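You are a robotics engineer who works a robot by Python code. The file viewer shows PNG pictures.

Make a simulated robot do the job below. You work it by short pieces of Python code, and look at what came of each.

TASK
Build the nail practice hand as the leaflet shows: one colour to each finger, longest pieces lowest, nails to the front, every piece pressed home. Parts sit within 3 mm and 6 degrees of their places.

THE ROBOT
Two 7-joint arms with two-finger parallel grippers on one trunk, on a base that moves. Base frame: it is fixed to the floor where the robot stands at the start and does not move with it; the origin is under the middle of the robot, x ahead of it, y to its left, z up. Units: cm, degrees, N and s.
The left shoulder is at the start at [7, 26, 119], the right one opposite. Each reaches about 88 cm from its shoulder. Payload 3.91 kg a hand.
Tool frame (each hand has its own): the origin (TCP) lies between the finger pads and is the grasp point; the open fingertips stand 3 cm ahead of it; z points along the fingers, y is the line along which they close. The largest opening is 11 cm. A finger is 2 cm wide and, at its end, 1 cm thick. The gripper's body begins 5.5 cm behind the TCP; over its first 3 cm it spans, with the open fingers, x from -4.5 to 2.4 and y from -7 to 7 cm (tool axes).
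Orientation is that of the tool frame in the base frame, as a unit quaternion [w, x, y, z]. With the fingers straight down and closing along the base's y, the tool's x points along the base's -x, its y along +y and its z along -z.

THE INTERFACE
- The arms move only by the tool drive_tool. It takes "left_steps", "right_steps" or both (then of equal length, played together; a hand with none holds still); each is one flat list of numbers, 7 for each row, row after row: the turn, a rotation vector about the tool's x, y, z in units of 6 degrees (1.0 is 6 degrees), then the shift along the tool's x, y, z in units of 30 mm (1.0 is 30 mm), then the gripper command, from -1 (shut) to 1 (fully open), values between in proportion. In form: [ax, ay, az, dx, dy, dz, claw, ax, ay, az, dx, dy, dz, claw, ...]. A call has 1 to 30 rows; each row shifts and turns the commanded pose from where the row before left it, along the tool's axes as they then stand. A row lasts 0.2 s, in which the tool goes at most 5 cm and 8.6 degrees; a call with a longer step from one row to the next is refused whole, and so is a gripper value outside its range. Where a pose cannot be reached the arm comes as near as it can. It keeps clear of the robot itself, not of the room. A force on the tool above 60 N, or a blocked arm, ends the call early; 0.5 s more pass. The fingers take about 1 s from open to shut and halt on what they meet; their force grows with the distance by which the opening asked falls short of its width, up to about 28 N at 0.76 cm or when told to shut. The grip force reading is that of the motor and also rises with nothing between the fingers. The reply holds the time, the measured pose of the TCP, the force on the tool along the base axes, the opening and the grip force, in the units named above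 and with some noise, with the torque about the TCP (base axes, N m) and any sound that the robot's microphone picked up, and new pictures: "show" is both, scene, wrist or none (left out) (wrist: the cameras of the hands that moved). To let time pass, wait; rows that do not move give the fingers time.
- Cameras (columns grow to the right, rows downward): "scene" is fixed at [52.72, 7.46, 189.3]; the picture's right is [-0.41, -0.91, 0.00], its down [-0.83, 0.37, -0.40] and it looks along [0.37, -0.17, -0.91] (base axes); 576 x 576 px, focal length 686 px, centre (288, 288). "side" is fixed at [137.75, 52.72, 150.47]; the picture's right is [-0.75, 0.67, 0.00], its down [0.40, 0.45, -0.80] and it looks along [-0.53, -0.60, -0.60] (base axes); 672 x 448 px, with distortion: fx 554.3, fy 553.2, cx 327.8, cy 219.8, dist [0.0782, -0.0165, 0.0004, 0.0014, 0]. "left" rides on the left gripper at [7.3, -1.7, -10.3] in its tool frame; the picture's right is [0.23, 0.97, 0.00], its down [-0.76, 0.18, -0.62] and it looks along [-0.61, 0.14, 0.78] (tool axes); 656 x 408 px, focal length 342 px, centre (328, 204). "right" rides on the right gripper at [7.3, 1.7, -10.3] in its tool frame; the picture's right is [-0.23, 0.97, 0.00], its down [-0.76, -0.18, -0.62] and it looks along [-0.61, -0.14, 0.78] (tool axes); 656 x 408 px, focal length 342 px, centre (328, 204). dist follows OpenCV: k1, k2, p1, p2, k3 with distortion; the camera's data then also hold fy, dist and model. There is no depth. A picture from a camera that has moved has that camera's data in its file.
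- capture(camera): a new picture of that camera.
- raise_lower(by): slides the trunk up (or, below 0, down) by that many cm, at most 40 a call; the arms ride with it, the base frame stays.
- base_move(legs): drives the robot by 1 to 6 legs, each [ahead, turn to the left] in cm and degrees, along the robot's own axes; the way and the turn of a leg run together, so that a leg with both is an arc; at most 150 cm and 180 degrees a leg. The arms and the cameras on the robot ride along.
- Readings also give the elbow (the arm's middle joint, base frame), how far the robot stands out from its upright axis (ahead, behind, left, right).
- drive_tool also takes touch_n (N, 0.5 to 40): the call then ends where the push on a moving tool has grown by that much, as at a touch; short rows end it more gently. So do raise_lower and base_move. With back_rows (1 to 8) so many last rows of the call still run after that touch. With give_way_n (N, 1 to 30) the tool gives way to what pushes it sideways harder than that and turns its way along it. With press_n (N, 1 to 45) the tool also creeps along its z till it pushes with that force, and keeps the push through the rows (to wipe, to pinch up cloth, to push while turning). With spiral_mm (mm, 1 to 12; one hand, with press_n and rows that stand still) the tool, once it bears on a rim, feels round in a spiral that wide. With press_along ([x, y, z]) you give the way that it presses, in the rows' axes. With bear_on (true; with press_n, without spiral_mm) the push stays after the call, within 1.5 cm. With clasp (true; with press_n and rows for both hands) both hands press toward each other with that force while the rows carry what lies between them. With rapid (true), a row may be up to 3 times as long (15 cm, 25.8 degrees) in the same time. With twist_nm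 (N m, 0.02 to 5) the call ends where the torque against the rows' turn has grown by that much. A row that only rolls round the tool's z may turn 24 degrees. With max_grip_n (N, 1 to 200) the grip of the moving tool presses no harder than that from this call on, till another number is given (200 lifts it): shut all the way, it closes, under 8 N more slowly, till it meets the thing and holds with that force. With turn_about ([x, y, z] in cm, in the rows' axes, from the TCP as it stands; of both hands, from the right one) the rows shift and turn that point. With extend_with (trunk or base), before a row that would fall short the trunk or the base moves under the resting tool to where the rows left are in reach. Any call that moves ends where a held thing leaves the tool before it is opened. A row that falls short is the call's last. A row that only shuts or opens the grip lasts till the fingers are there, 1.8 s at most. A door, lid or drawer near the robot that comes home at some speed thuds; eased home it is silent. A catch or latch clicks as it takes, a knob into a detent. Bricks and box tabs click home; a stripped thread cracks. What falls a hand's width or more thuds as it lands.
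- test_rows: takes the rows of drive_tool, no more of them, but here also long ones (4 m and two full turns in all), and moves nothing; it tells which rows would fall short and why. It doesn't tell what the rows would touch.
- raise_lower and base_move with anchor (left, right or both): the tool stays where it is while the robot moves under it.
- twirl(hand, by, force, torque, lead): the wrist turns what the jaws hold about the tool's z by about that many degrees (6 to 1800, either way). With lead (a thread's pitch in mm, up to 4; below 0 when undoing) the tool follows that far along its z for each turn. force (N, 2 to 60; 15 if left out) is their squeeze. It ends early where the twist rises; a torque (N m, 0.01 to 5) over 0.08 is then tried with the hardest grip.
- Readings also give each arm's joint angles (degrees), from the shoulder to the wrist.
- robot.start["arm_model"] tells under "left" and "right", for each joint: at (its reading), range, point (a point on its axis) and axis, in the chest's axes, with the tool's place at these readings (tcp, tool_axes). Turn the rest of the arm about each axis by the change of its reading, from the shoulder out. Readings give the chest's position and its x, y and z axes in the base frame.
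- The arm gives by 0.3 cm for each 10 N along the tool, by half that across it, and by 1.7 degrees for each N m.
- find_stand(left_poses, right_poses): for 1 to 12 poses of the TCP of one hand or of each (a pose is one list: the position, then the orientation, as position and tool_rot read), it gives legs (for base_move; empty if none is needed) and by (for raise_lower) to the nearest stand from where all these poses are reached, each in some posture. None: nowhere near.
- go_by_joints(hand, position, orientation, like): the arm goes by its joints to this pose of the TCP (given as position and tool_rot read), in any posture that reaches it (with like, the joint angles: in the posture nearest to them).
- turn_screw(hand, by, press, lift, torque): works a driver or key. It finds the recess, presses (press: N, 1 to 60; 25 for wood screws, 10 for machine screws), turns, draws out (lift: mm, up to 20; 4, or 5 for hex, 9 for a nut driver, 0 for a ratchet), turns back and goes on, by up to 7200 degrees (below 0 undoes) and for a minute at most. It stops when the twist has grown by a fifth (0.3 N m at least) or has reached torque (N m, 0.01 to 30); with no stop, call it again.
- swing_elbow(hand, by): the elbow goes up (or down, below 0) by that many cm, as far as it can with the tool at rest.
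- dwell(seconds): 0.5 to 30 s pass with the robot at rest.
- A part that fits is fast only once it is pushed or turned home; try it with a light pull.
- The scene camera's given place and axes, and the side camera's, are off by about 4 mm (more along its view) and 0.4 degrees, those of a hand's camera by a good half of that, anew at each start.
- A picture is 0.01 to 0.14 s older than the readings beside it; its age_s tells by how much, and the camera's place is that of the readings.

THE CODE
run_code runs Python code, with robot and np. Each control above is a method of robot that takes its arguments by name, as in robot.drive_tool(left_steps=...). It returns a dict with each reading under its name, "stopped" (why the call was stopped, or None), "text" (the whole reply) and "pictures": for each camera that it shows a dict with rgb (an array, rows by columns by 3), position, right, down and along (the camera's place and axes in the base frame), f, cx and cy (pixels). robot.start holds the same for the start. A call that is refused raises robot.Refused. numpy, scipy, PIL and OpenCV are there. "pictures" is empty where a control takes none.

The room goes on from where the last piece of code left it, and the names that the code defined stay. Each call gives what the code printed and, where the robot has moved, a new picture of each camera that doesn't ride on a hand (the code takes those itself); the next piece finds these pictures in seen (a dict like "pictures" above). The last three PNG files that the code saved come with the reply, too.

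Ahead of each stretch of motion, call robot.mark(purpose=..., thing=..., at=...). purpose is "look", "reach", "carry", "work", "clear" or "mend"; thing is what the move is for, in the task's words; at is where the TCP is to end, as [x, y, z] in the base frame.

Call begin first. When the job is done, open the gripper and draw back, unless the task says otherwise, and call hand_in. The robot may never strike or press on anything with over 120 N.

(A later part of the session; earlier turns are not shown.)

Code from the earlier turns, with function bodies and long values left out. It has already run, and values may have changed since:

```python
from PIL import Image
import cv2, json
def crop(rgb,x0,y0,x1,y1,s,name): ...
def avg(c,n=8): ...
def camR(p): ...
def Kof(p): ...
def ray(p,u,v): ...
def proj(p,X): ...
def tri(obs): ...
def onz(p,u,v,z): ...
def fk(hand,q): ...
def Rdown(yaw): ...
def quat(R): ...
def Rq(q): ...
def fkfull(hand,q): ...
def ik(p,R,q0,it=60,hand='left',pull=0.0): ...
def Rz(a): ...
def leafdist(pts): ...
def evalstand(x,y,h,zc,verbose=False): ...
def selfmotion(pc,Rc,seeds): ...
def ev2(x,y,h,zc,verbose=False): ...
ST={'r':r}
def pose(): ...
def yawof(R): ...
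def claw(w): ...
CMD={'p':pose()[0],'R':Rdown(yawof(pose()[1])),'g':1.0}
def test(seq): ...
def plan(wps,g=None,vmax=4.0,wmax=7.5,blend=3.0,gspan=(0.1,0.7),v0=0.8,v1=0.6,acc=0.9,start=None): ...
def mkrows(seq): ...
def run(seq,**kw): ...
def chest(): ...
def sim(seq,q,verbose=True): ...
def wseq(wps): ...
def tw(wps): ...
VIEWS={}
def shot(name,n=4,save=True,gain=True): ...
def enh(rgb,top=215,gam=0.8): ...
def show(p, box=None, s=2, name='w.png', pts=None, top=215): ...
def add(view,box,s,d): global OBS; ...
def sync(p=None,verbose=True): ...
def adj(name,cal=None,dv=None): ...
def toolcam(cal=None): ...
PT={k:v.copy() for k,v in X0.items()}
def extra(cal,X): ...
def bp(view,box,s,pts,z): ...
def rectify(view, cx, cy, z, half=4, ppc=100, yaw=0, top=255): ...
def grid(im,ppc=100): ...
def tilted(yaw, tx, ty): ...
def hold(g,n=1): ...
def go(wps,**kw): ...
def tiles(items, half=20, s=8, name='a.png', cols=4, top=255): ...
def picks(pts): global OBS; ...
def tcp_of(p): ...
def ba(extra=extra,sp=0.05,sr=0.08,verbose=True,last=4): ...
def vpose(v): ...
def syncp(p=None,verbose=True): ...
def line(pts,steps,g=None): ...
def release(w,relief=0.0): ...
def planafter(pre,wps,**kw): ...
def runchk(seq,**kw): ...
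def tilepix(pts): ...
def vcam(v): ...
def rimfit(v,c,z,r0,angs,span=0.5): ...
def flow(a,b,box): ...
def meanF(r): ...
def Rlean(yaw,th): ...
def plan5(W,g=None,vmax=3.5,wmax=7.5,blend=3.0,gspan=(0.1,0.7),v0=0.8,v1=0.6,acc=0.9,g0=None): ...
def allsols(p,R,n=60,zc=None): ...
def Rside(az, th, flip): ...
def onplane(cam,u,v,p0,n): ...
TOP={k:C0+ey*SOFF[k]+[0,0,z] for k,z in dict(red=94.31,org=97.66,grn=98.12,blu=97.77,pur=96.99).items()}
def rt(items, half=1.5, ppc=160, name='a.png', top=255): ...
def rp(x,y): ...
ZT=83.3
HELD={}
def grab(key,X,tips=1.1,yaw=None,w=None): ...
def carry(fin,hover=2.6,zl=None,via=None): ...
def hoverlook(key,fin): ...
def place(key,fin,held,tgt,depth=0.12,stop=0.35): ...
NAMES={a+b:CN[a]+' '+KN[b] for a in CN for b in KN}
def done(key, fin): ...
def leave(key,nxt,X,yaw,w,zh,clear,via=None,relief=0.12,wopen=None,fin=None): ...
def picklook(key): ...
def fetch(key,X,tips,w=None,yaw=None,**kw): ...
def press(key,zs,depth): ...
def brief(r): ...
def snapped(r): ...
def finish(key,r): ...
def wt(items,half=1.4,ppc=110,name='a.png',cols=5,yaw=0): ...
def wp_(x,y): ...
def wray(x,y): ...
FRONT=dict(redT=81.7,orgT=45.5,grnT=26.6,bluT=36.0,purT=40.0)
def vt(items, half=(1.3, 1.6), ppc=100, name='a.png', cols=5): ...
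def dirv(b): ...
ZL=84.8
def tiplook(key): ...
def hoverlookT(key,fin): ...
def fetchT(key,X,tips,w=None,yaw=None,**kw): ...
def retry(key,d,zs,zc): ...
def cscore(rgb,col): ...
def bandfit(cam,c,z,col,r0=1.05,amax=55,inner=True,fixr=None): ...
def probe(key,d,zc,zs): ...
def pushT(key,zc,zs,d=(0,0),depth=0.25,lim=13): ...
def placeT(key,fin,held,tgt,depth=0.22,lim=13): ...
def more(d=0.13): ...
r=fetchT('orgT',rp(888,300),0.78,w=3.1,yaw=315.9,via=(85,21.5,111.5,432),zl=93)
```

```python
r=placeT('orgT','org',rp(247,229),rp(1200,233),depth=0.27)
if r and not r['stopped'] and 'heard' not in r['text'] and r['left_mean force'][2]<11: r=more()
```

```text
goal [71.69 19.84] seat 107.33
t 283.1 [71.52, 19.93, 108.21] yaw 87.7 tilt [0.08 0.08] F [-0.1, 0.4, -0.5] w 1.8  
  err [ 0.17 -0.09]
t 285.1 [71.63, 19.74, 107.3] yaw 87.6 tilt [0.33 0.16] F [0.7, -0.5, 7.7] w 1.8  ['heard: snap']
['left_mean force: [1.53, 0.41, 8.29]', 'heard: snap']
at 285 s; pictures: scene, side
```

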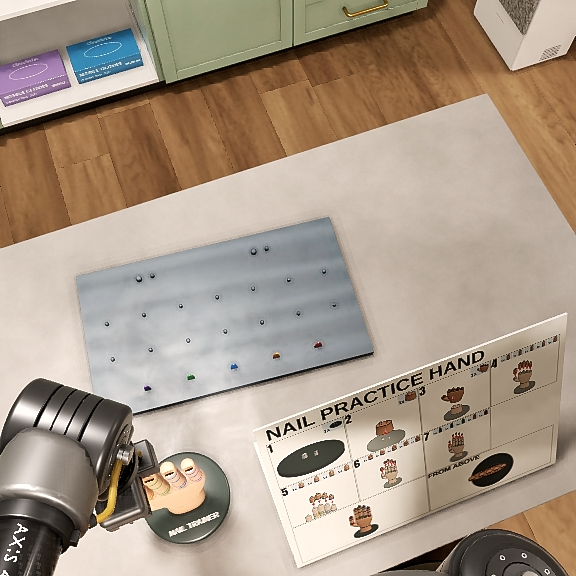

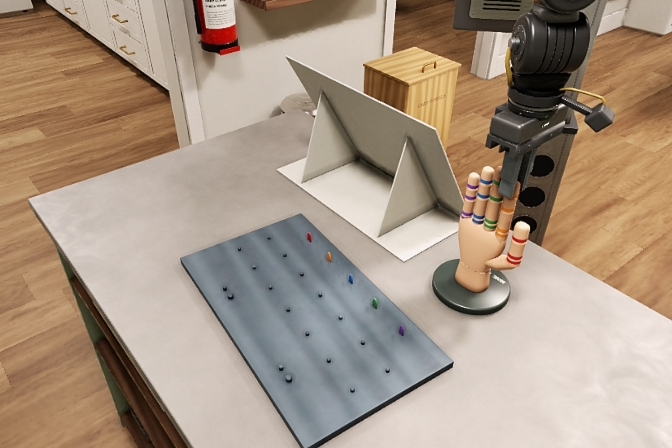

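```python
ok=finish('orgT',r)
print(list(VIEWS.keys()))
for k in ['redN','orgN','bluN','grnN','purN']:
    L=[]
    for v,p in VIEWS.items():
        if v in('scene','side') or 'tcp' not in p: continue
        try: c=vcam(v)
        except Exception as e: continue
        uv=proj(c,np.array([PT[k]]))[0];d=np.array(PT[k])-c['position']
        if d@c['along']>0 and 10<uv[0]<646 and 10<uv[1]<290: L.append((round(float(np.linalg.norm(d)),1),v,int(np.degrees(np.arctan2(-d[1],-d[0]))),int(np.degrees(np.arcsin(-d[2]/np.linalg.norm(d))))))
    print(k,sorted(L)[:8])
```

```text
new top org [ 71.74  19.88 105.12] seen axis [ 71.65  19.75 105.12]
['leaf', 'w1', 'w2', 'scene', 'side', 'w3', 'w4', 'w5', 'w6', 'w7', 'w8', 'p1', 'p2', 'p3', 'p4', 'p5', 'p6', 'p7', 'p8', 'p9', 'p10', 'm1', 'm2', 'pL1', 'purL_g', 'purL_h', 'purL_c', 'purL_s', 'bluL_a', 'bluL_g', 'bluL_h', 'bluL_s', 'grnL_a', 'grnL_g', 'grnL_h', 'grnL_s', 'orgL_a', 'orgL_g', 'orgL_h', 'orgL_s', 'redL_a', 'redL_g', 'redL_h', 'redL_s', 'purM_a', 'purM_g', 'purM_h', 'purM_s', 'bluM_a', 'bluM_g', 'bluM_h', 'bluM_s', 'grnM_a', 'grnM_g', 'grnM_h', 'grnM_s', 'orgM_a', 'orgM_g', 'orgM_h', 'orgM_s', 'redT_a', 'redT_g', 'redT_h', 'redT_c', 'redT_d', 'redT_e', 'redT_f', 'redT_g2', 'redT_g3', 'redT_s', 'purT_a', 'purT_g', 'purT_h', 'purT_c', 'purT_s', 'bluT_a', 'bluT_g', 'bluT_h', 'bluT_s', 'grnT_a', 'grnT_g', 'grnT_h', 'grnT_s', 'orgT_a', 'orgT_g', 'orgT_h', 'orgT_s']
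redN [(18.9, 'redT_g', -6, 44), (20.9, 'redT_a', -5, 49), (22.8, 'orgT_g', 12, 35), (24.6, 'orgT_a', 11, 39), (27.1, 'bluL_g', 55, 30), (29.6, 'bluL_a', 56, 37), (29.7, 'w1', 11, 57), (30.2, 'w2', 48, 39)]
orgN [(20.0, 'redT_g', -34, 41), (21.8, 'orgT_g', -9, 36), (21.8, 'redT_a', -33, 47), (22.1, 'bluL_g', 46, 38), (23.7, 'orgT_a', -10, 41), (25.0, 'bluL_a', 46, 45), (26.2, 'w2', 35, 46), (28.0, 'w3', 28, 38)]
bluN [(18.5, 'bluL_g', 27, 48), (21.9, 'bluL_a', 28, 55), (23.2, 'grnM_g', 52, 35), (23.2, 'w4', 12, 37), (23.8, 'w2', 15, 54), (24.8, 'redT_a', -53, 40), (24.9, 'orgT_a', -31, 39), (25.1, 'grnM_a', 52, 41)]
grnN [(17.2, 'grnT_g', 5, 49), (18.8, 'grnM_g', 37, 45), (19.4, 'grnT_a', 5, 54), (21.1, 'grnM_a', 37, 51), (22.0, 'purM_g', 89, 37), (22.2, 'w4', -10, 39), (23.1, 'w2', -15, 56), (23.7, 'purM_a', 88, 42)]
purN [(17.0, 'purM_g', 94, 51), (17.4, 'grnT_g', -30, 48), (19.2, 'purM_a', 93, 56), (19.7, 'grnT_a', -30, 53), (20.6, 'grnL_g', 43, 42), (21.1, 'bluT_g', -2, 38), (21.9, 'purL_g', 13, 38), (22.7, 'bluT_a', -4, 44)]
at 285 s; pictures: none, as the robot has not moved
```

```python
it=[('redT_g','redN'),('orgT_g','orgN'),('bluL_g','bluN'),('grnT_g','grnN'),('bluT_g','purN')]
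vt([(v,np.r_[PT[k][:2],84.3],-9.2,k) for v,k in it],half=(1.1,1.5),ppc=130,name='a.png')
T=[]
for v,k in [('purM_g','purN'),('purM_a','purN'),('purM_g','grnN'),('grnT_g','purN'),('grnL_g','purN'),('grnM_g','grnN'),('bluL_g','bluN'),('redT_g','redN')]:
    c=vcam(v);uv=proj(c,np.array([PT[k]]))[0];u,w=int(uv[0]),int(uv[1])
    im=np.pad(c['rgb'],((40,40),(40,40),(0,0)))[w+40-28:w+40+28,u+40-28:u+40+28]
    im=cv2.resize(enh(np.rot90(im,2),200),None,fx=6,fy=6,interpolation=cv2.INTER_CUBIC);cv2.putText(im,v+' '+k,(3,14),cv2.FONT_HERSHEY_SIMPLEX,0.5,(0,255,255),1);T.append(im)
Image.fromarray(np.vstack([np.hstack(T[:4]),np.hstack(T[4:])])).save('b.png')
p=VIEWS['leaf'];print(p['rgb'].shape)
Image.fromarray(p['rgb']).resize((p['rgb'].shape[1]*2,p['rgb'].shape[0]*2),Image.BICUBIC).save('w.png')
```

```text
(408, 656, 3)
at 285 s; pictures: a.png, b.png, w.png
```

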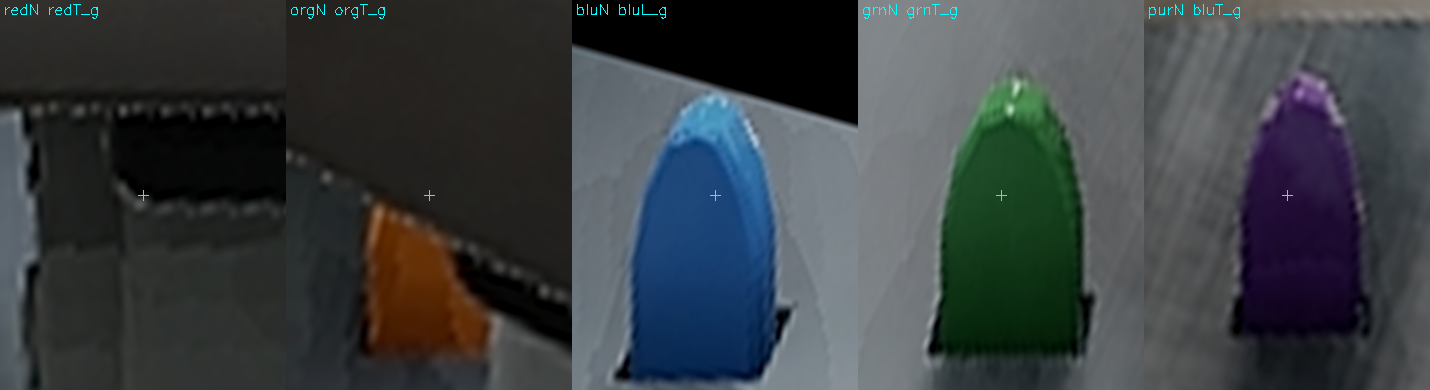

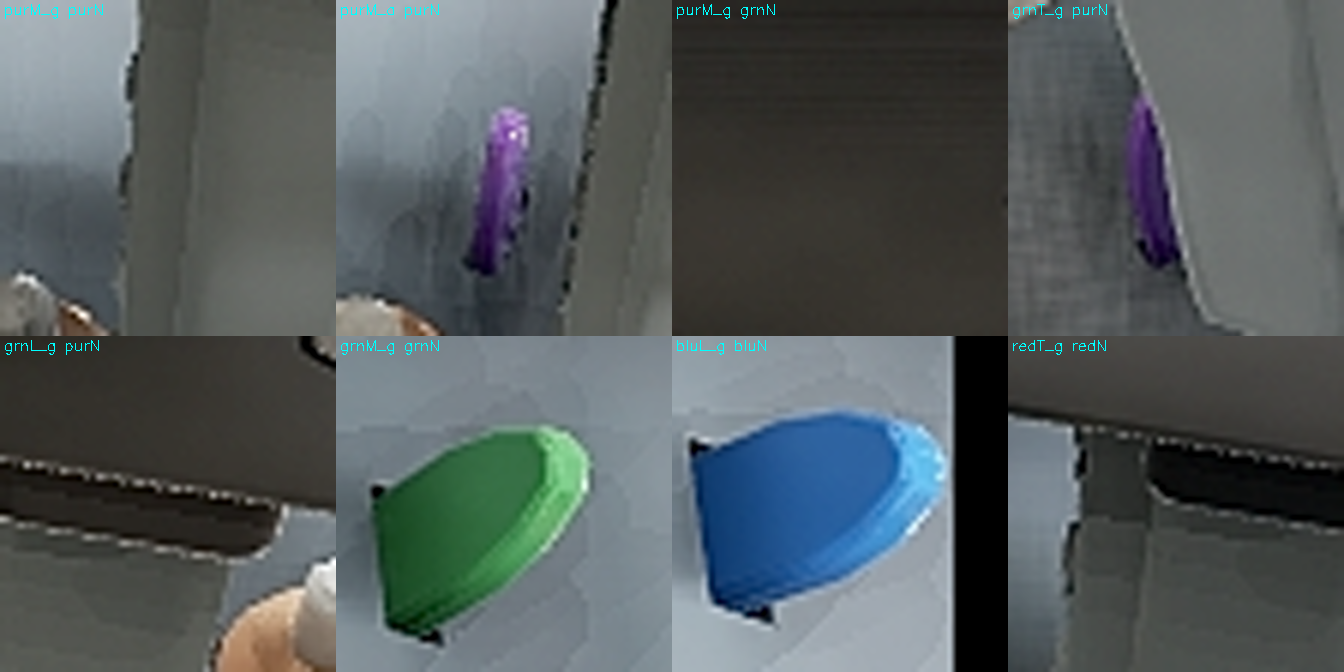

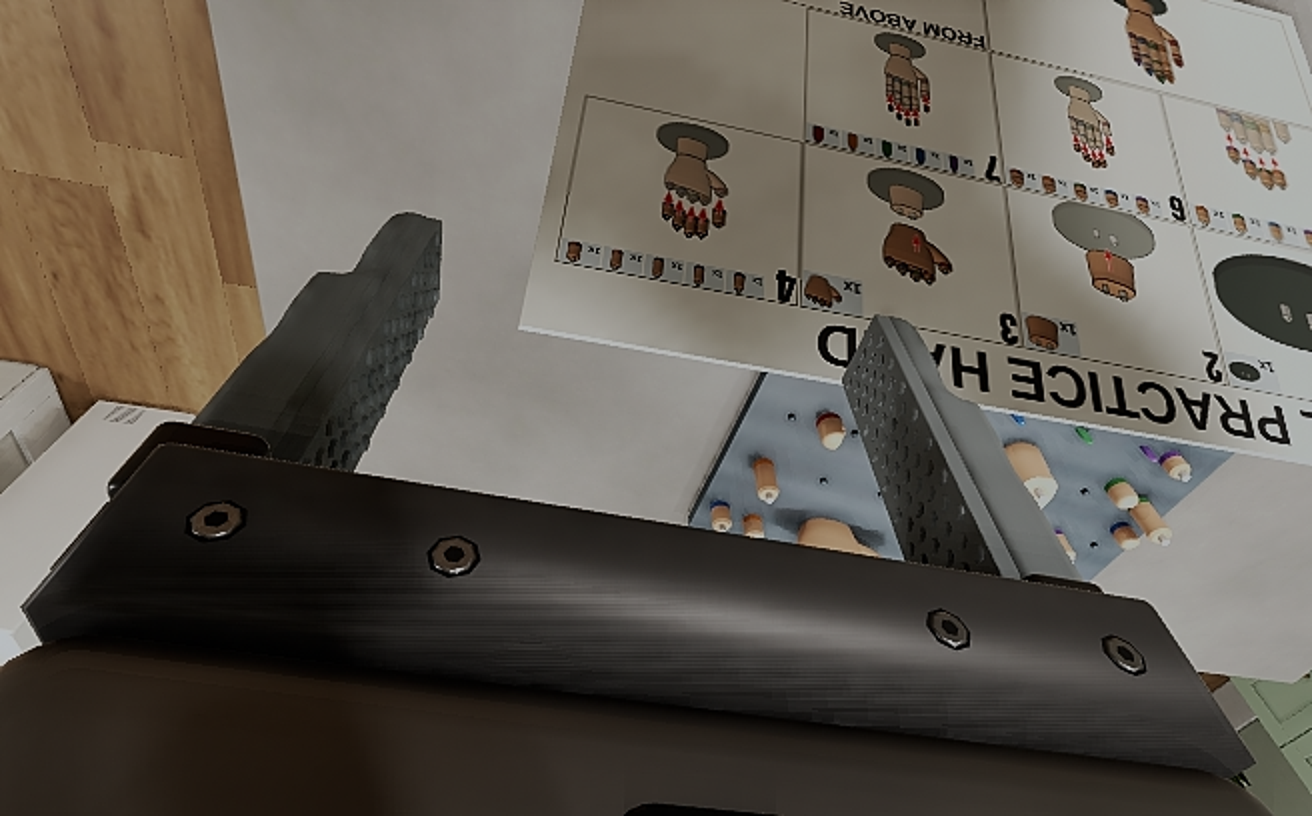

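```python
TP={'purT':(103.78,0.91),'bluT':(99.66,20.12),'grnT':(94.1,16.3),'orgT':(96.5,-3.5),'redT':tuple(tcp_of(VIEWS['redT_g'])[0][:2])}
FR={'purT':40.4,'bluT':38.5,'grnT':27.6,'orgT':45.9,'redT':81.7}
keys=list(VIEWS.keys())
def visible(v,X):
    c=vcam(v);uv=proj(c,np.array([X]))[0];d=np.array(X)-c['position']
    if d@c['along']<0 or not(15<uv[0]<641 and 15<uv[1]<255-0.13*(uv[0]-328)*-1*0+0): return None
    return np.linalg.norm(d),np.degrees(np.arctan2(-d[1],-d[0])),np.degrees(np.arcsin(-d[2]/np.linalg.norm(d)))
it=[]
for k,xy in TP.items():
    L=[]
    for v in keys[:keys.index(k+'_g')]:
        if v in('scene','side','leaf'): continue
        s=visible(v,np.r_[xy,85.3])
        if s and abs((s[1]-FR[k]+180)%360-180)<55: L.append((round(s[0],1),v,int(s[1]-FR[k]),int(s[2])))
    L=sorted(L)[:3];print(k,L)
    f=np.array([np.cos(np.radians(FR[k])),np.sin(np.radians(FR[k]))])
    for l in L: it.append((l[1],np.r_[np.array(xy)+f*0.33,ZL],FR[k],k))
vt(it,half=(1.3,1.7),ppc=100,cols=6)
```

```text
purT [(np.float64(25.3), 'pL1', 42, 39)]
bluT [(np.float64(14.1), 'purL_g', -37, 62), (np.float64(14.5), 'grnL_g', 44, 63), (np.float64(17.3), 'pL1', -36, 67)]
grnT [(np.float64(16.9), 'bluT_g', -32, 45), (np.float64(17.2), 'redL_g', 1, 48), (np.float64(17.7), 'grnL_g', 30, 47)]
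orgT [(np.float64(17.3), 'bluL_g', 36, 47), (np.float64(18.3), 'purT_g', -47, 41), (np.float64(18.5), 'w4', 2, 44)]
redT [(np.float64(14.2), 'orgL_g', -50, 63), (np.float64(18.0), 'orgL_a', -48, 69), (np.float64(23.5), 'p2', -40, 40)]
at 285 s; pictures: a.png
```

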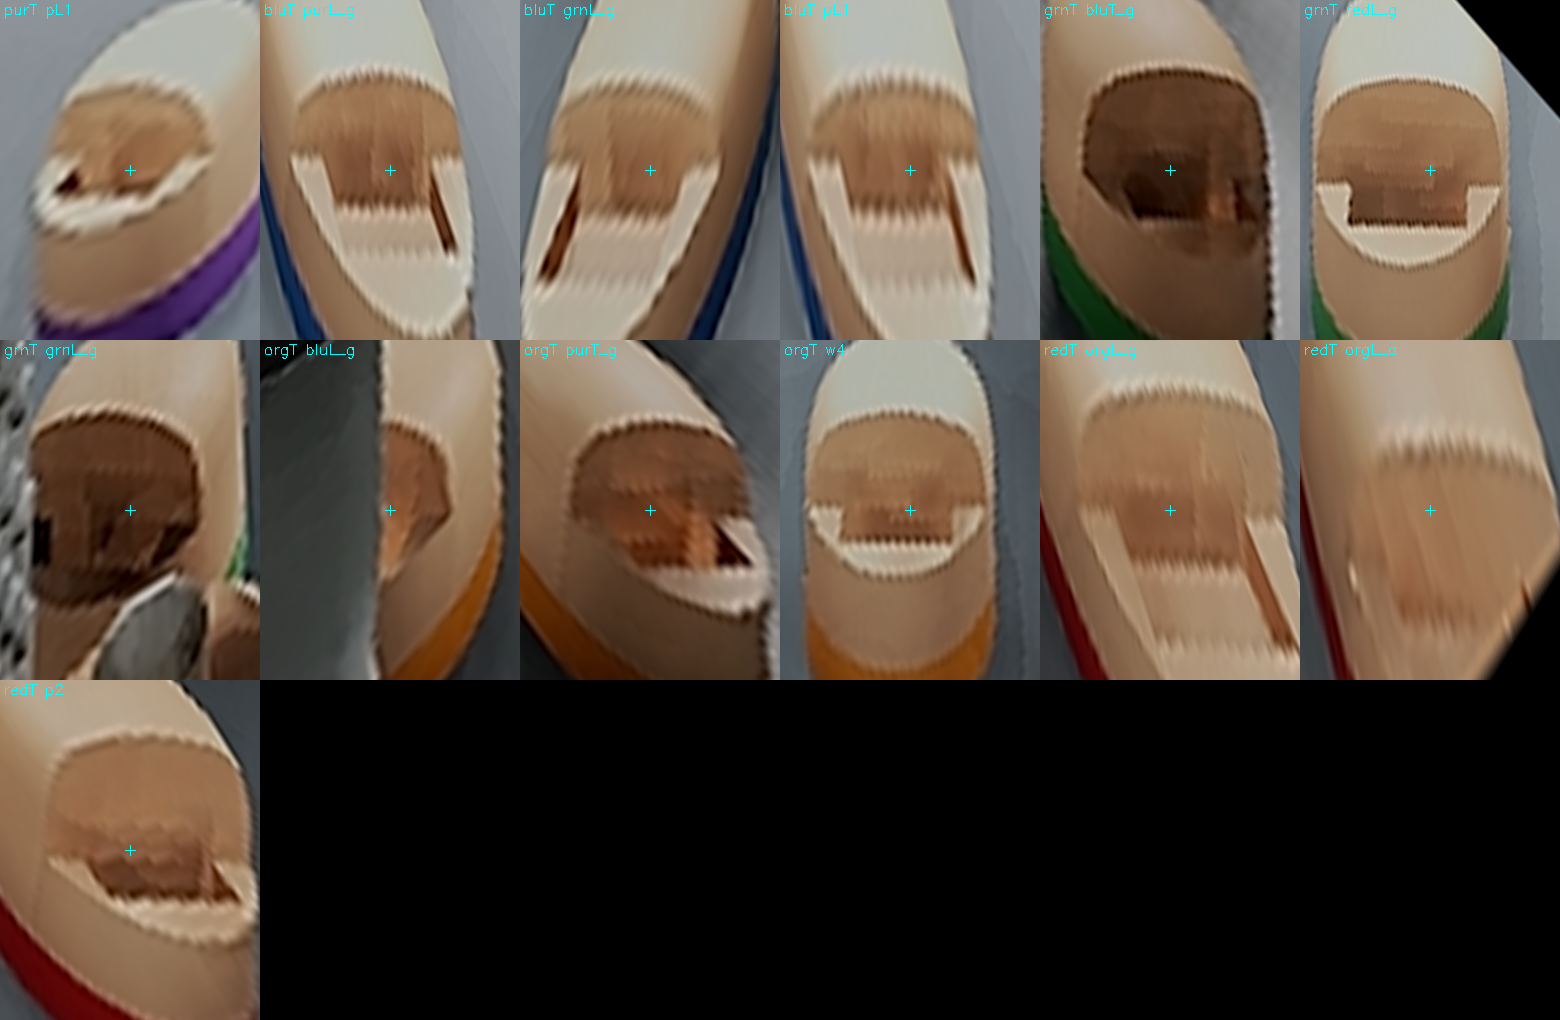

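```python
print(NAMES)
for c,n in dict(red='red',org='orange',blu='blue',grn='green',pur='purple').items(): NAMES.setdefault(c+'N',n+' nail')
DOME=dict(pur=0.8,blu=0.85,grn=1.1,org=1.0,red=1.28)
def naillook(key):
    v=key+'_a';X=PT[key]
    rt([(v,np.r_[X[:2],ZT],'tray'),(v,np.r_[X[:2],85.05],'apex')],half=1.5,ppc=200);show(VIEWS[v],(228,170,428,370),4,'w.png')
PT['purN']=np.array([89.42,16.3,84.24])
if ok:
    r=leave('orgT','purN',(89.36,15.95),440.8,1.8,90.0,107.6,relief=0.25,via=(82,19.5,110.3,445))
    if r: naillook('purN')
```

```text
{'purL': 'purple long piece', 'purM': 'purple middle piece', 'purT': 'purple fingertip', 'purN': 'purple nail', 'bluL': 'blue long piece', 'bluM': 'blue middle piece', 'bluT': 'blue fingertip', 'bluN': 'blue nail', 'grnL': 'green long piece', 'grnM': 'green middle piece', 'grnT': 'green fingertip', 'grnN': 'green nail', 'orgL': 'orange long piece', 'orgM': 'orange middle piece', 'orgT': 'orange fingertip', 'orgN': 'orange nail', 'redL': 'red long piece', 'redM': 'red middle piece', 'redT': 'red fingertip', 'redN': 'red nail'}
t 286.0 [71.65, 19.77, 107.27] yaw 87.6 tilt [-0.33 -0.16] F [0.5, 0.4, 0.1] w 3.02  
t 289.2 [89.35, 16.1, 89.87] yaw 80.8 tilt [-0.25 -0.06] F [0.4, 0.0, -0.7] w 1.79  
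  q [57.6, 103.3, -108.1, 85.5, -40.8, 10.6, 31.4] chest 131.02 elbow [73.05, 20.15, 133.15]
  est [89.4  16.15 89.93] yaw 80.65 tilt [-0.19  0.04]
at 289 s; pictures: scene, side, a.png, w.png
```

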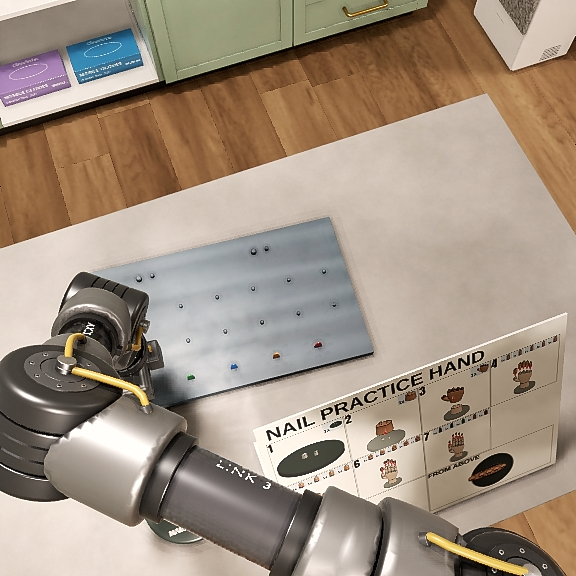

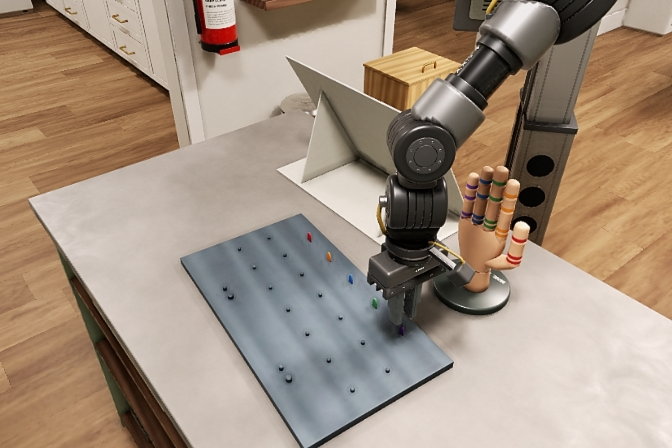

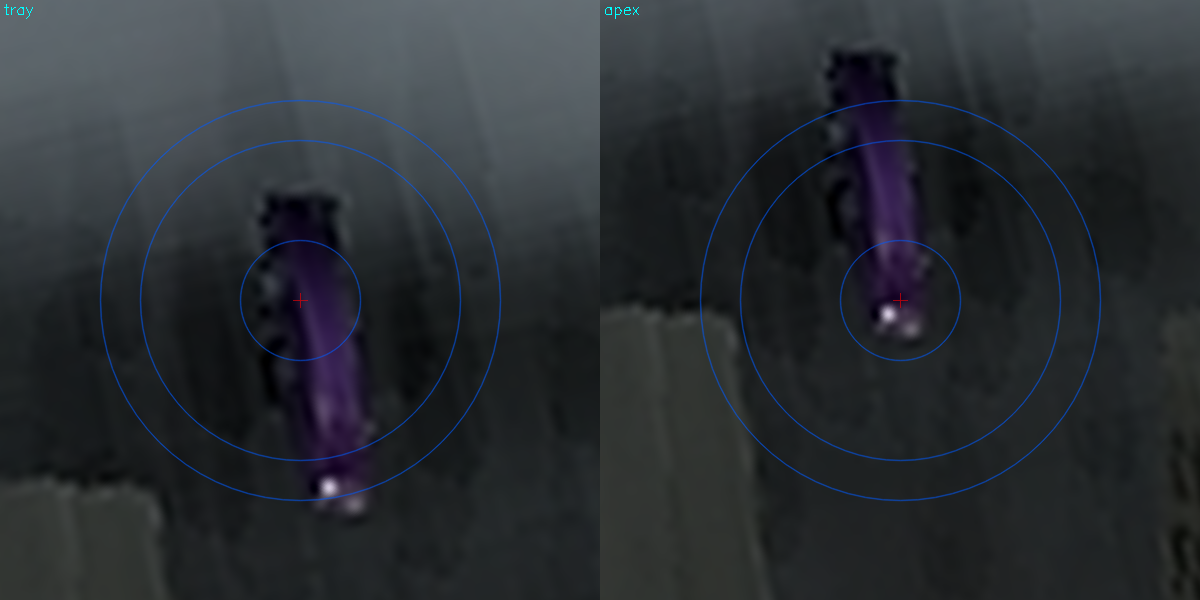

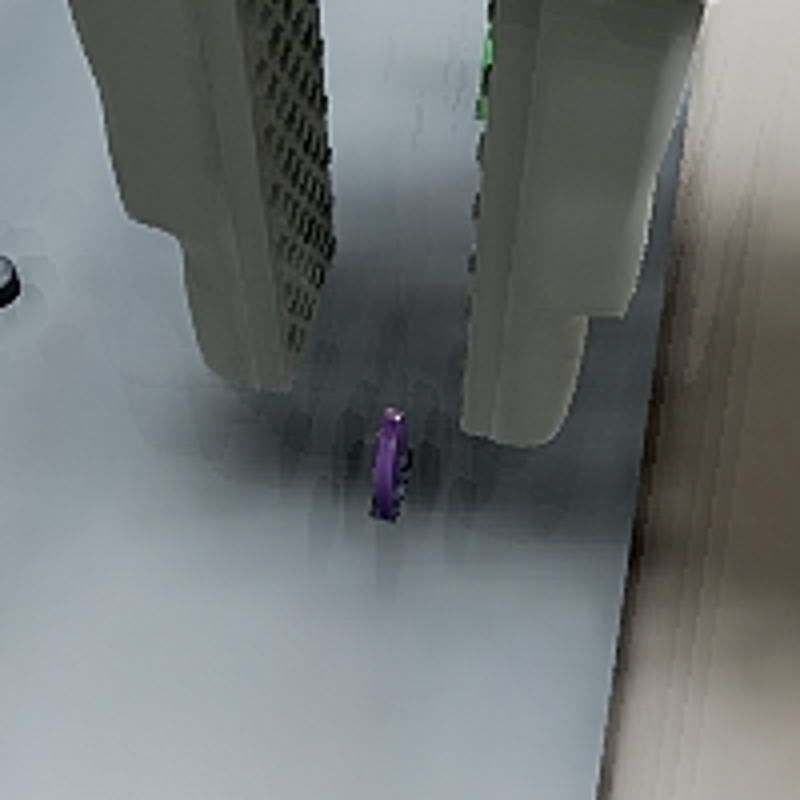

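```python
YB=0.044;BUR=0.55
SLOT=dict(pur=0.48,blu=0.52,grn=0.56,org=0.54,red=0.61)
def slotpt(fin):
    R=Rdown(447.8);return TOP[fin]-R[:,1]*SLOT[fin]
def hoverlookN(key,tag='_h'):
    fin=key[:3];p=shot(key+tag,n=6,save=False);syncp(p);t,R=tcp_of(p);v=key+tag
    rt([(v,t+R@[HELD['dx'],YB,HELD['foot']+BUR],'nail foot'),(v,slotpt(fin),'slot')],half=1.5,ppc=200)
    show(p,(250,170,410,370),4,'w.png')
def fetchN(key,X,g,dx,yaw=None,via=None,hover=1.3):
    yaw=CMD['yaw'] if yaw is None else yaw;R=Rdown(yaw);fin=key[:3]
    G=np.r_[X[:2],0]-R[:,0]*dx-R[:,1]*YB;G[2]=85.05;tips=1.75-g
    robot.mark(purpose='reach',thing=NAMES[key],at=[float(G[0]),float(G[1]),ZT+3+tips])
    r=grab(key,G,tips=tips,yaw=yaw)
    if not r: return None
    HELD['dx']=dx;print(r['left_gripper_force'])
    if not 0.05<r['left_gripper_width']<0.5: print('check grip');return None
    return carryN(key,via,hover)
def carryN(key,via=None,hover=1.3):
    fin=key[:3];R=Rdown(447.8);T=slotpt(fin)-R[:,0]*HELD['dx']-R[:,1]*YB
    zh=T[2]+DOME[fin]+hover+BUR+HELD['foot'];x,y,z=CMD['p'];y0=CMD['yaw']
    robot.mark(purpose='carry',thing=NAMES[key]+' into its fingertip',at=[float(T[0]),float(T[1]),float(T[2]+HELD['foot'])])
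    via=via or (81,max(T[1],13),zh+0.6,446)
    r=go([(x,y,z+6,y0),via,(T[0],T[1],zh,447.8)],blend=[3.5,6],v0=0.45,acc=0.8)
    if r: hoverlookN(key)
    return r
r=fetchN('purN',rp(299,300),0.75,0.35,via=(81,12.9,110.6,446))
```

```text
t 290.6 [89.2, 15.89, 87.24] yaw 80.8 tilt [-0.25 -0.06] F [0.7, -0.1, -0.2] w 0.13  
  q [56.8, 100.0, -112.9, 83.4, -35.0, 11.0, 33.5] chest 131.03 elbow [74.13, 19.01, 132.05]
  held {'key': 'purN', 'foot': np.float64(4.023810637491792), 'top': np.float64(2.273810637491792), 'w': 0.13}
28.5
t 293.9 [70.9, 12.82, 109.82] yaw 87.9 tilt [-0.16  0.  ] F [1.0, -0.2, 0.9] w 0.13  
  q [59.4, 138.3, -78.0, 137.8, -67.3, 8.3, 56.4] chest 131.07 elbow [54.84, 28.39, 144.91]
  est [ 70.88  12.78 109.88] yaw 87.79 tilt [-0.16  0.02]
at 294 s; pictures: scene, side, a.png, w.png
```

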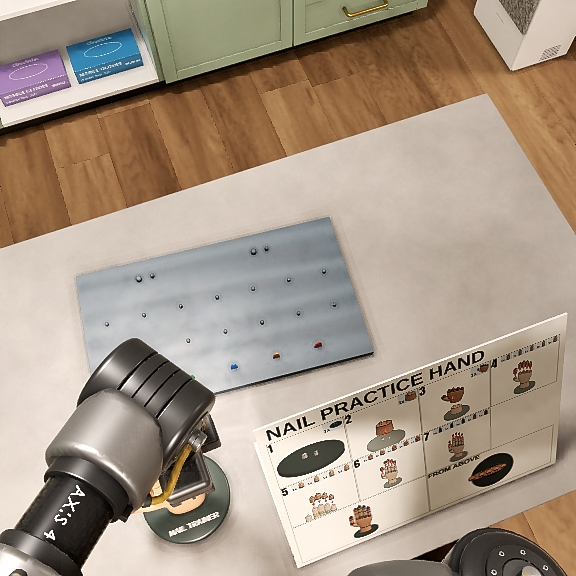

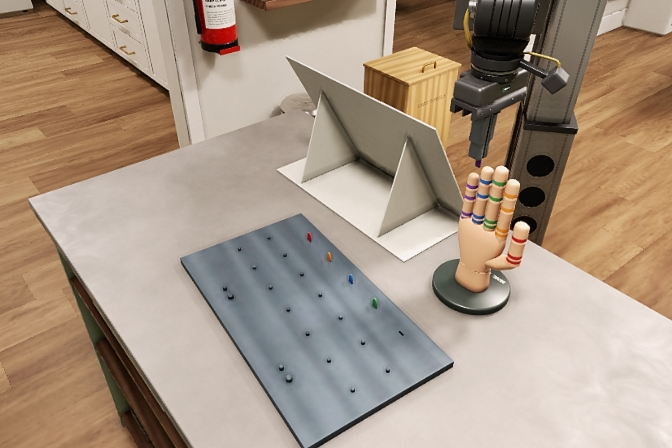

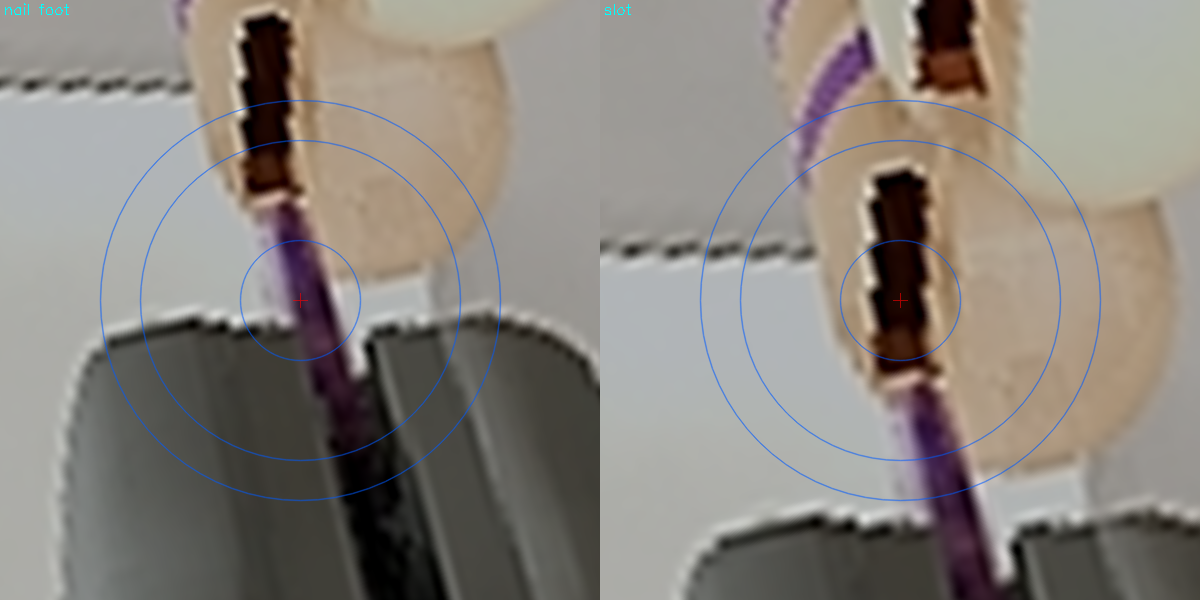

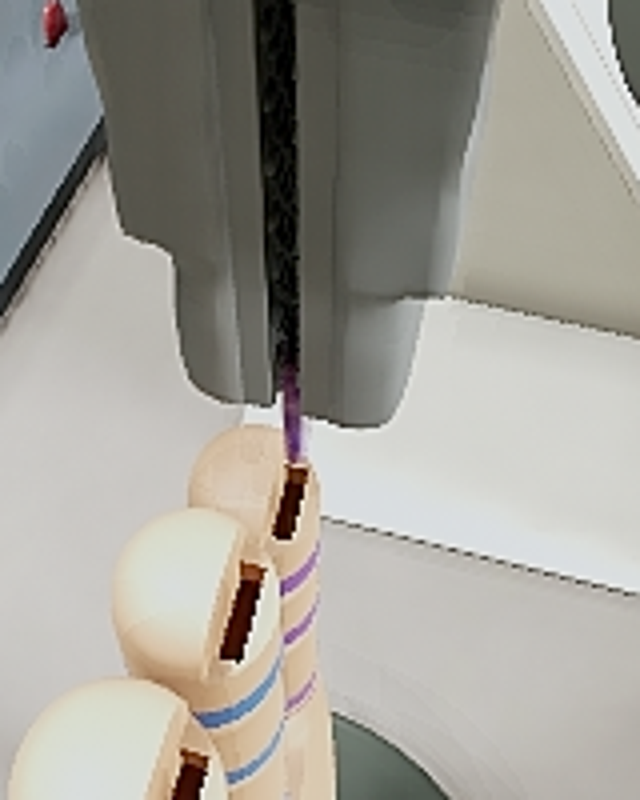

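```python
def nearN(key,held,tgt,tag='_h',gap=0.25,front=0.04):
    fin=key[:3];t,R=tcp_of(VIEWS[key+tag])
    off=held-t;off[2]=0;HELD['off']=R.T@(held-t)
    g=tgt-off-R[:,1]*front;zs=TOP[fin][2]+HELD['foot'];z0=CMD['p'][2];ST['zs']=zs;print('  goal',g[:2],'seat',round(zs,2),HELD['off'])
    robot.mark(purpose='carry',thing=NAMES[key]+' into its slot',at=[float(g[0]),float(g[1]),float(zs)])
    ze=zs+BUR+gap
    seq=line([(g[0],g[1],z0-0.6),(g[0],g[1],ze)],[2,4]);seq+=[seq[-1]]
    r=run(seq,touch_n=3)
    closeN(key);return r
def closeN(key,tag='_c'):
    fin=key[:3];p=shot(key+tag,n=8,save=False);t,R=tcp_of(p);v=key+tag;print('  est',t,'cmd',CMD['p'])
    rt([(v,t+R@HELD['off'],'nail foot'),(v,slotpt(fin),'slot')],half=1.0,ppc=300)
    show(p,(290,230,370,320),9,'w.png')
r=nearN('purN',rp(281,294),rp(899.5,274))
```

```text
goal [71.   12.86] seat 107.29 [ 0.38 -0.05  4.57]
t 295.7 [71.08, 12.8, 108.22] yaw 87.9 tilt [-0.24  0.09] F [-0.6, 0.8, 0.2] w 0.13  
  est [ 71.04  12.79 108.21] cmd [ 71.    12.86 108.09]
at 296 s; pictures: scene, side, a.png, w.png
```

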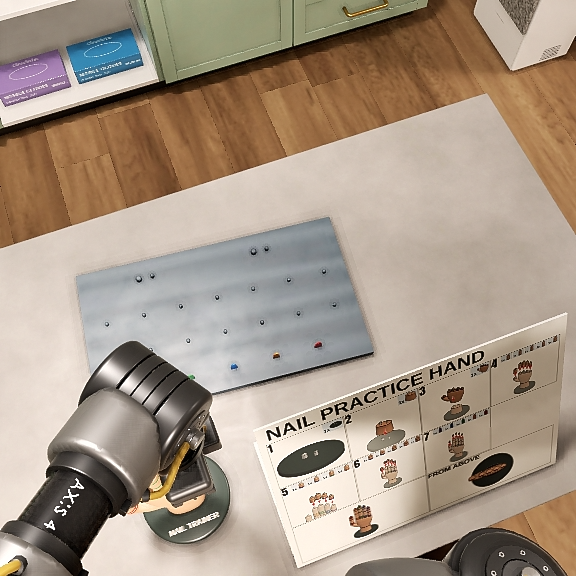

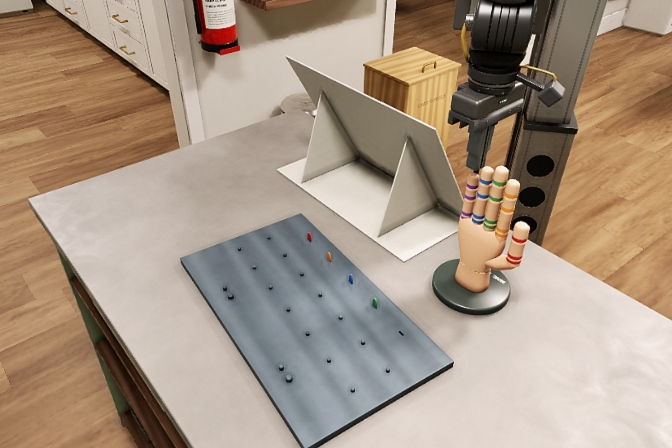

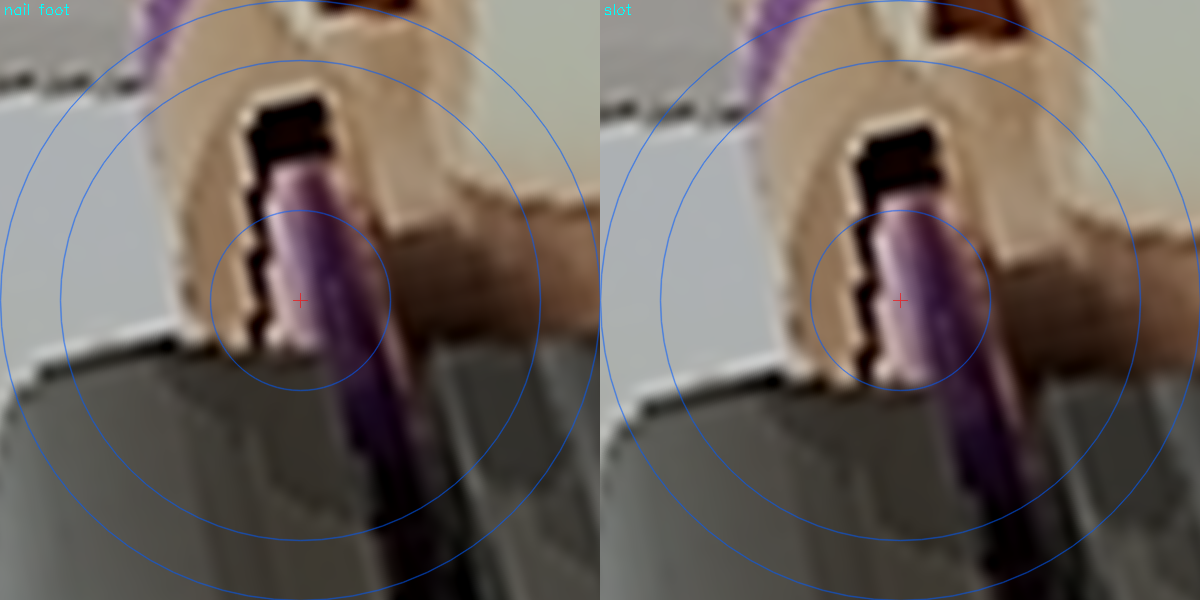

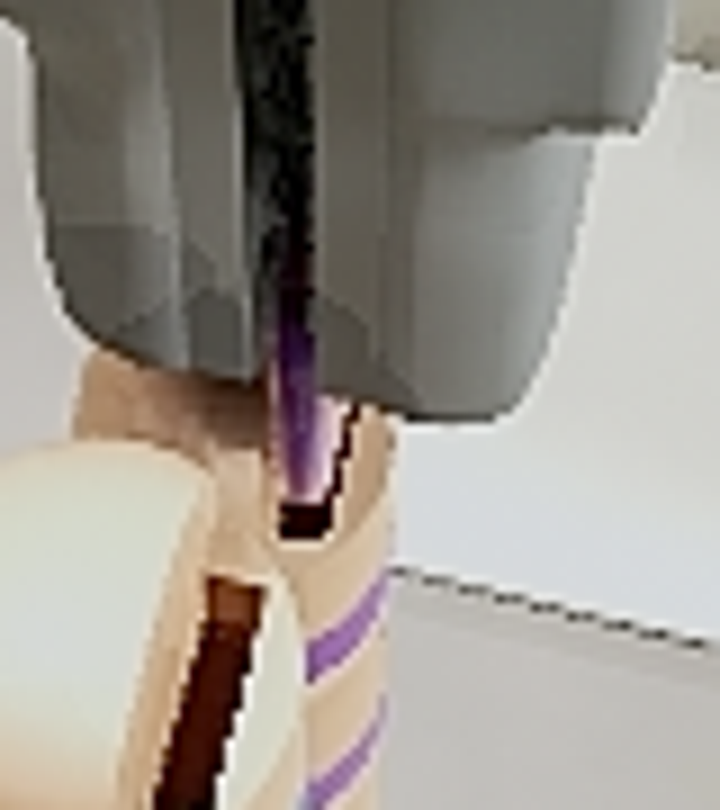

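```python
def inN(key,held,tgt,lim=5,depth=0.1):
    d=(tgt-held)[:2];x,y,z=CMD['p'];zs=ST['zs'];print('  d',d)
    robot.mark(purpose='work',thing='press the '+NAMES[key]+' home',at=[float(x+d[0]),float(y+d[1]),float(zs)])
    seq=line([(x+d[0],y+d[1],z-0.08),(x+d[0],y+d[1],zs-depth)],[1,6]);seq+=[seq[-1]]*2
    r=run(seq,touch_n=lim);print(meanF(r));closeN(key,'_d');return r
r=inN('purN',rp(303,303),rp(898,285))
```

```text
d [-0.   -0.01]
t 297.5 [70.99, 12.82, 107.65] yaw 87.9 tilt [-0.16  0.17] F [0.0, 0.7, -0.5] w 0.13 STOP stopped in row 7 (left hand): the force on the tool changed  ['heard: snap']
['heard: snap']
  est [ 70.96  12.79 107.71] cmd [ 71.    12.85 107.19]
at 298 s; pictures: scene, side, a.png, w.png
```

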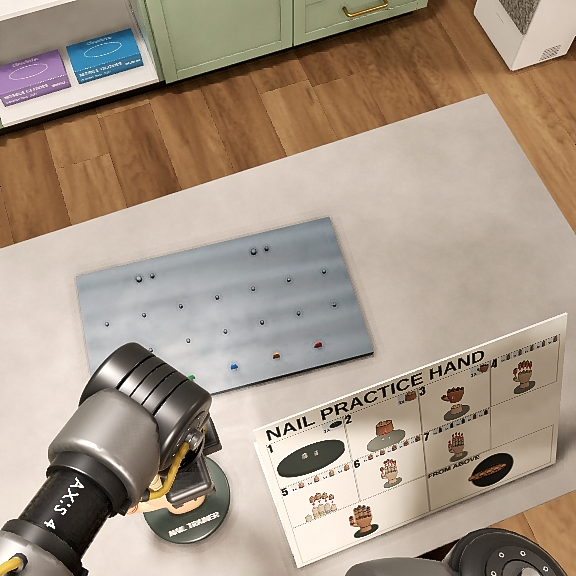

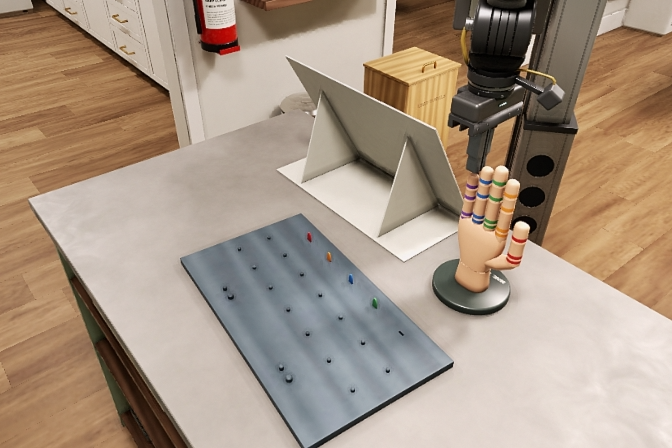

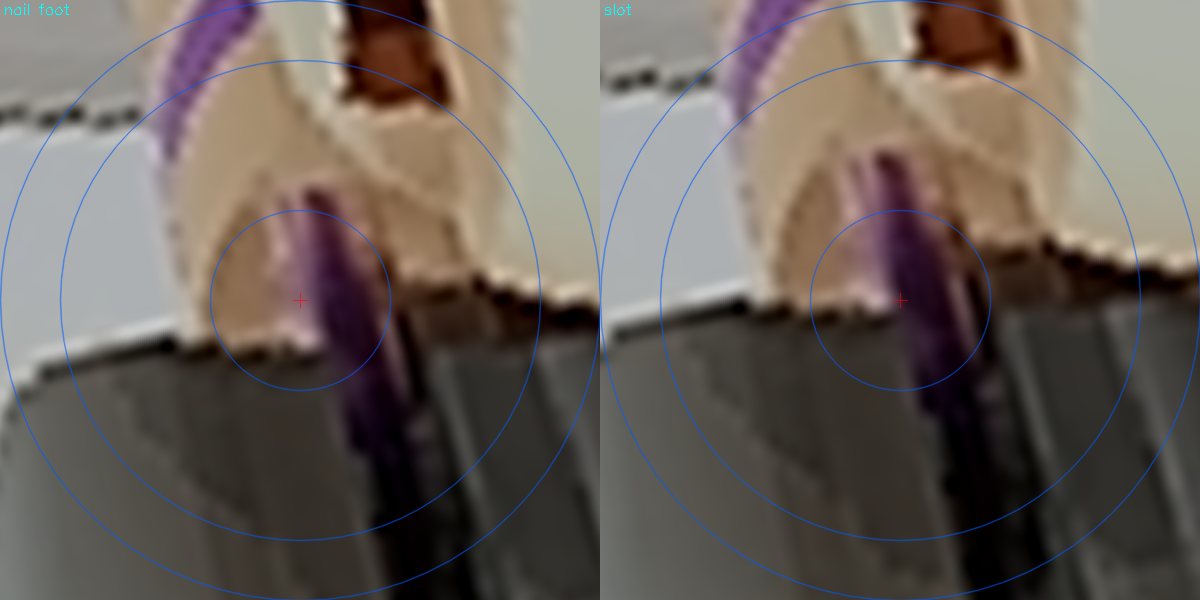

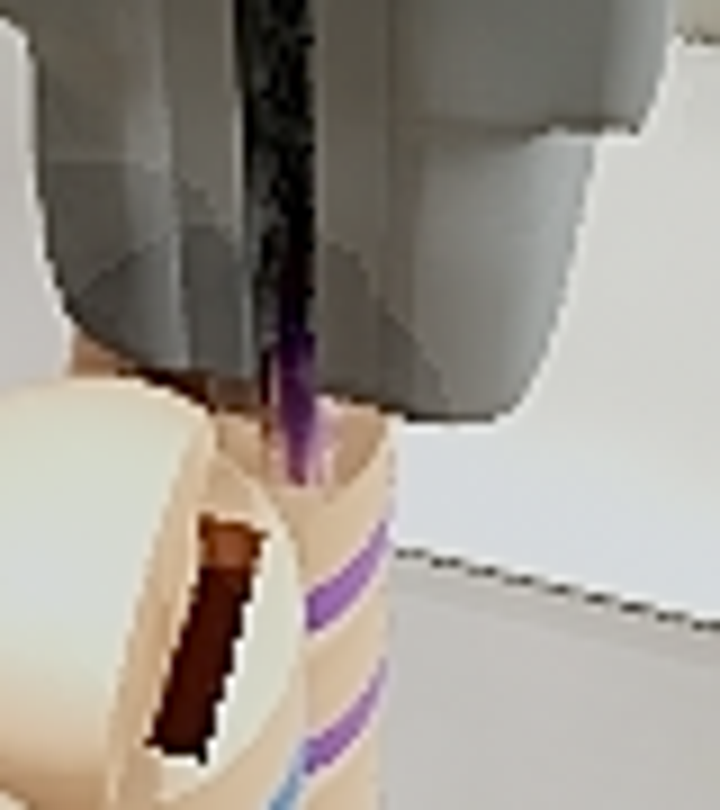

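```python
S0=avg('side',6)
CMD['p'][2]=107.68
r=more(0.15);closeN('purN','_e')
```

```text
t 298.2 [71.02, 12.72, 107.61] yaw 87.9 tilt [-0.16  0.17] F [-0.4, 0.3, 5.7] w 0.13  
['left_mean force: [0.17, 0.72, 4.59]']
  est [ 71.01  12.73 107.67] cmd [ 71.    12.85 107.53]
at 298 s; pictures: scene, side, a.png, w.png
```

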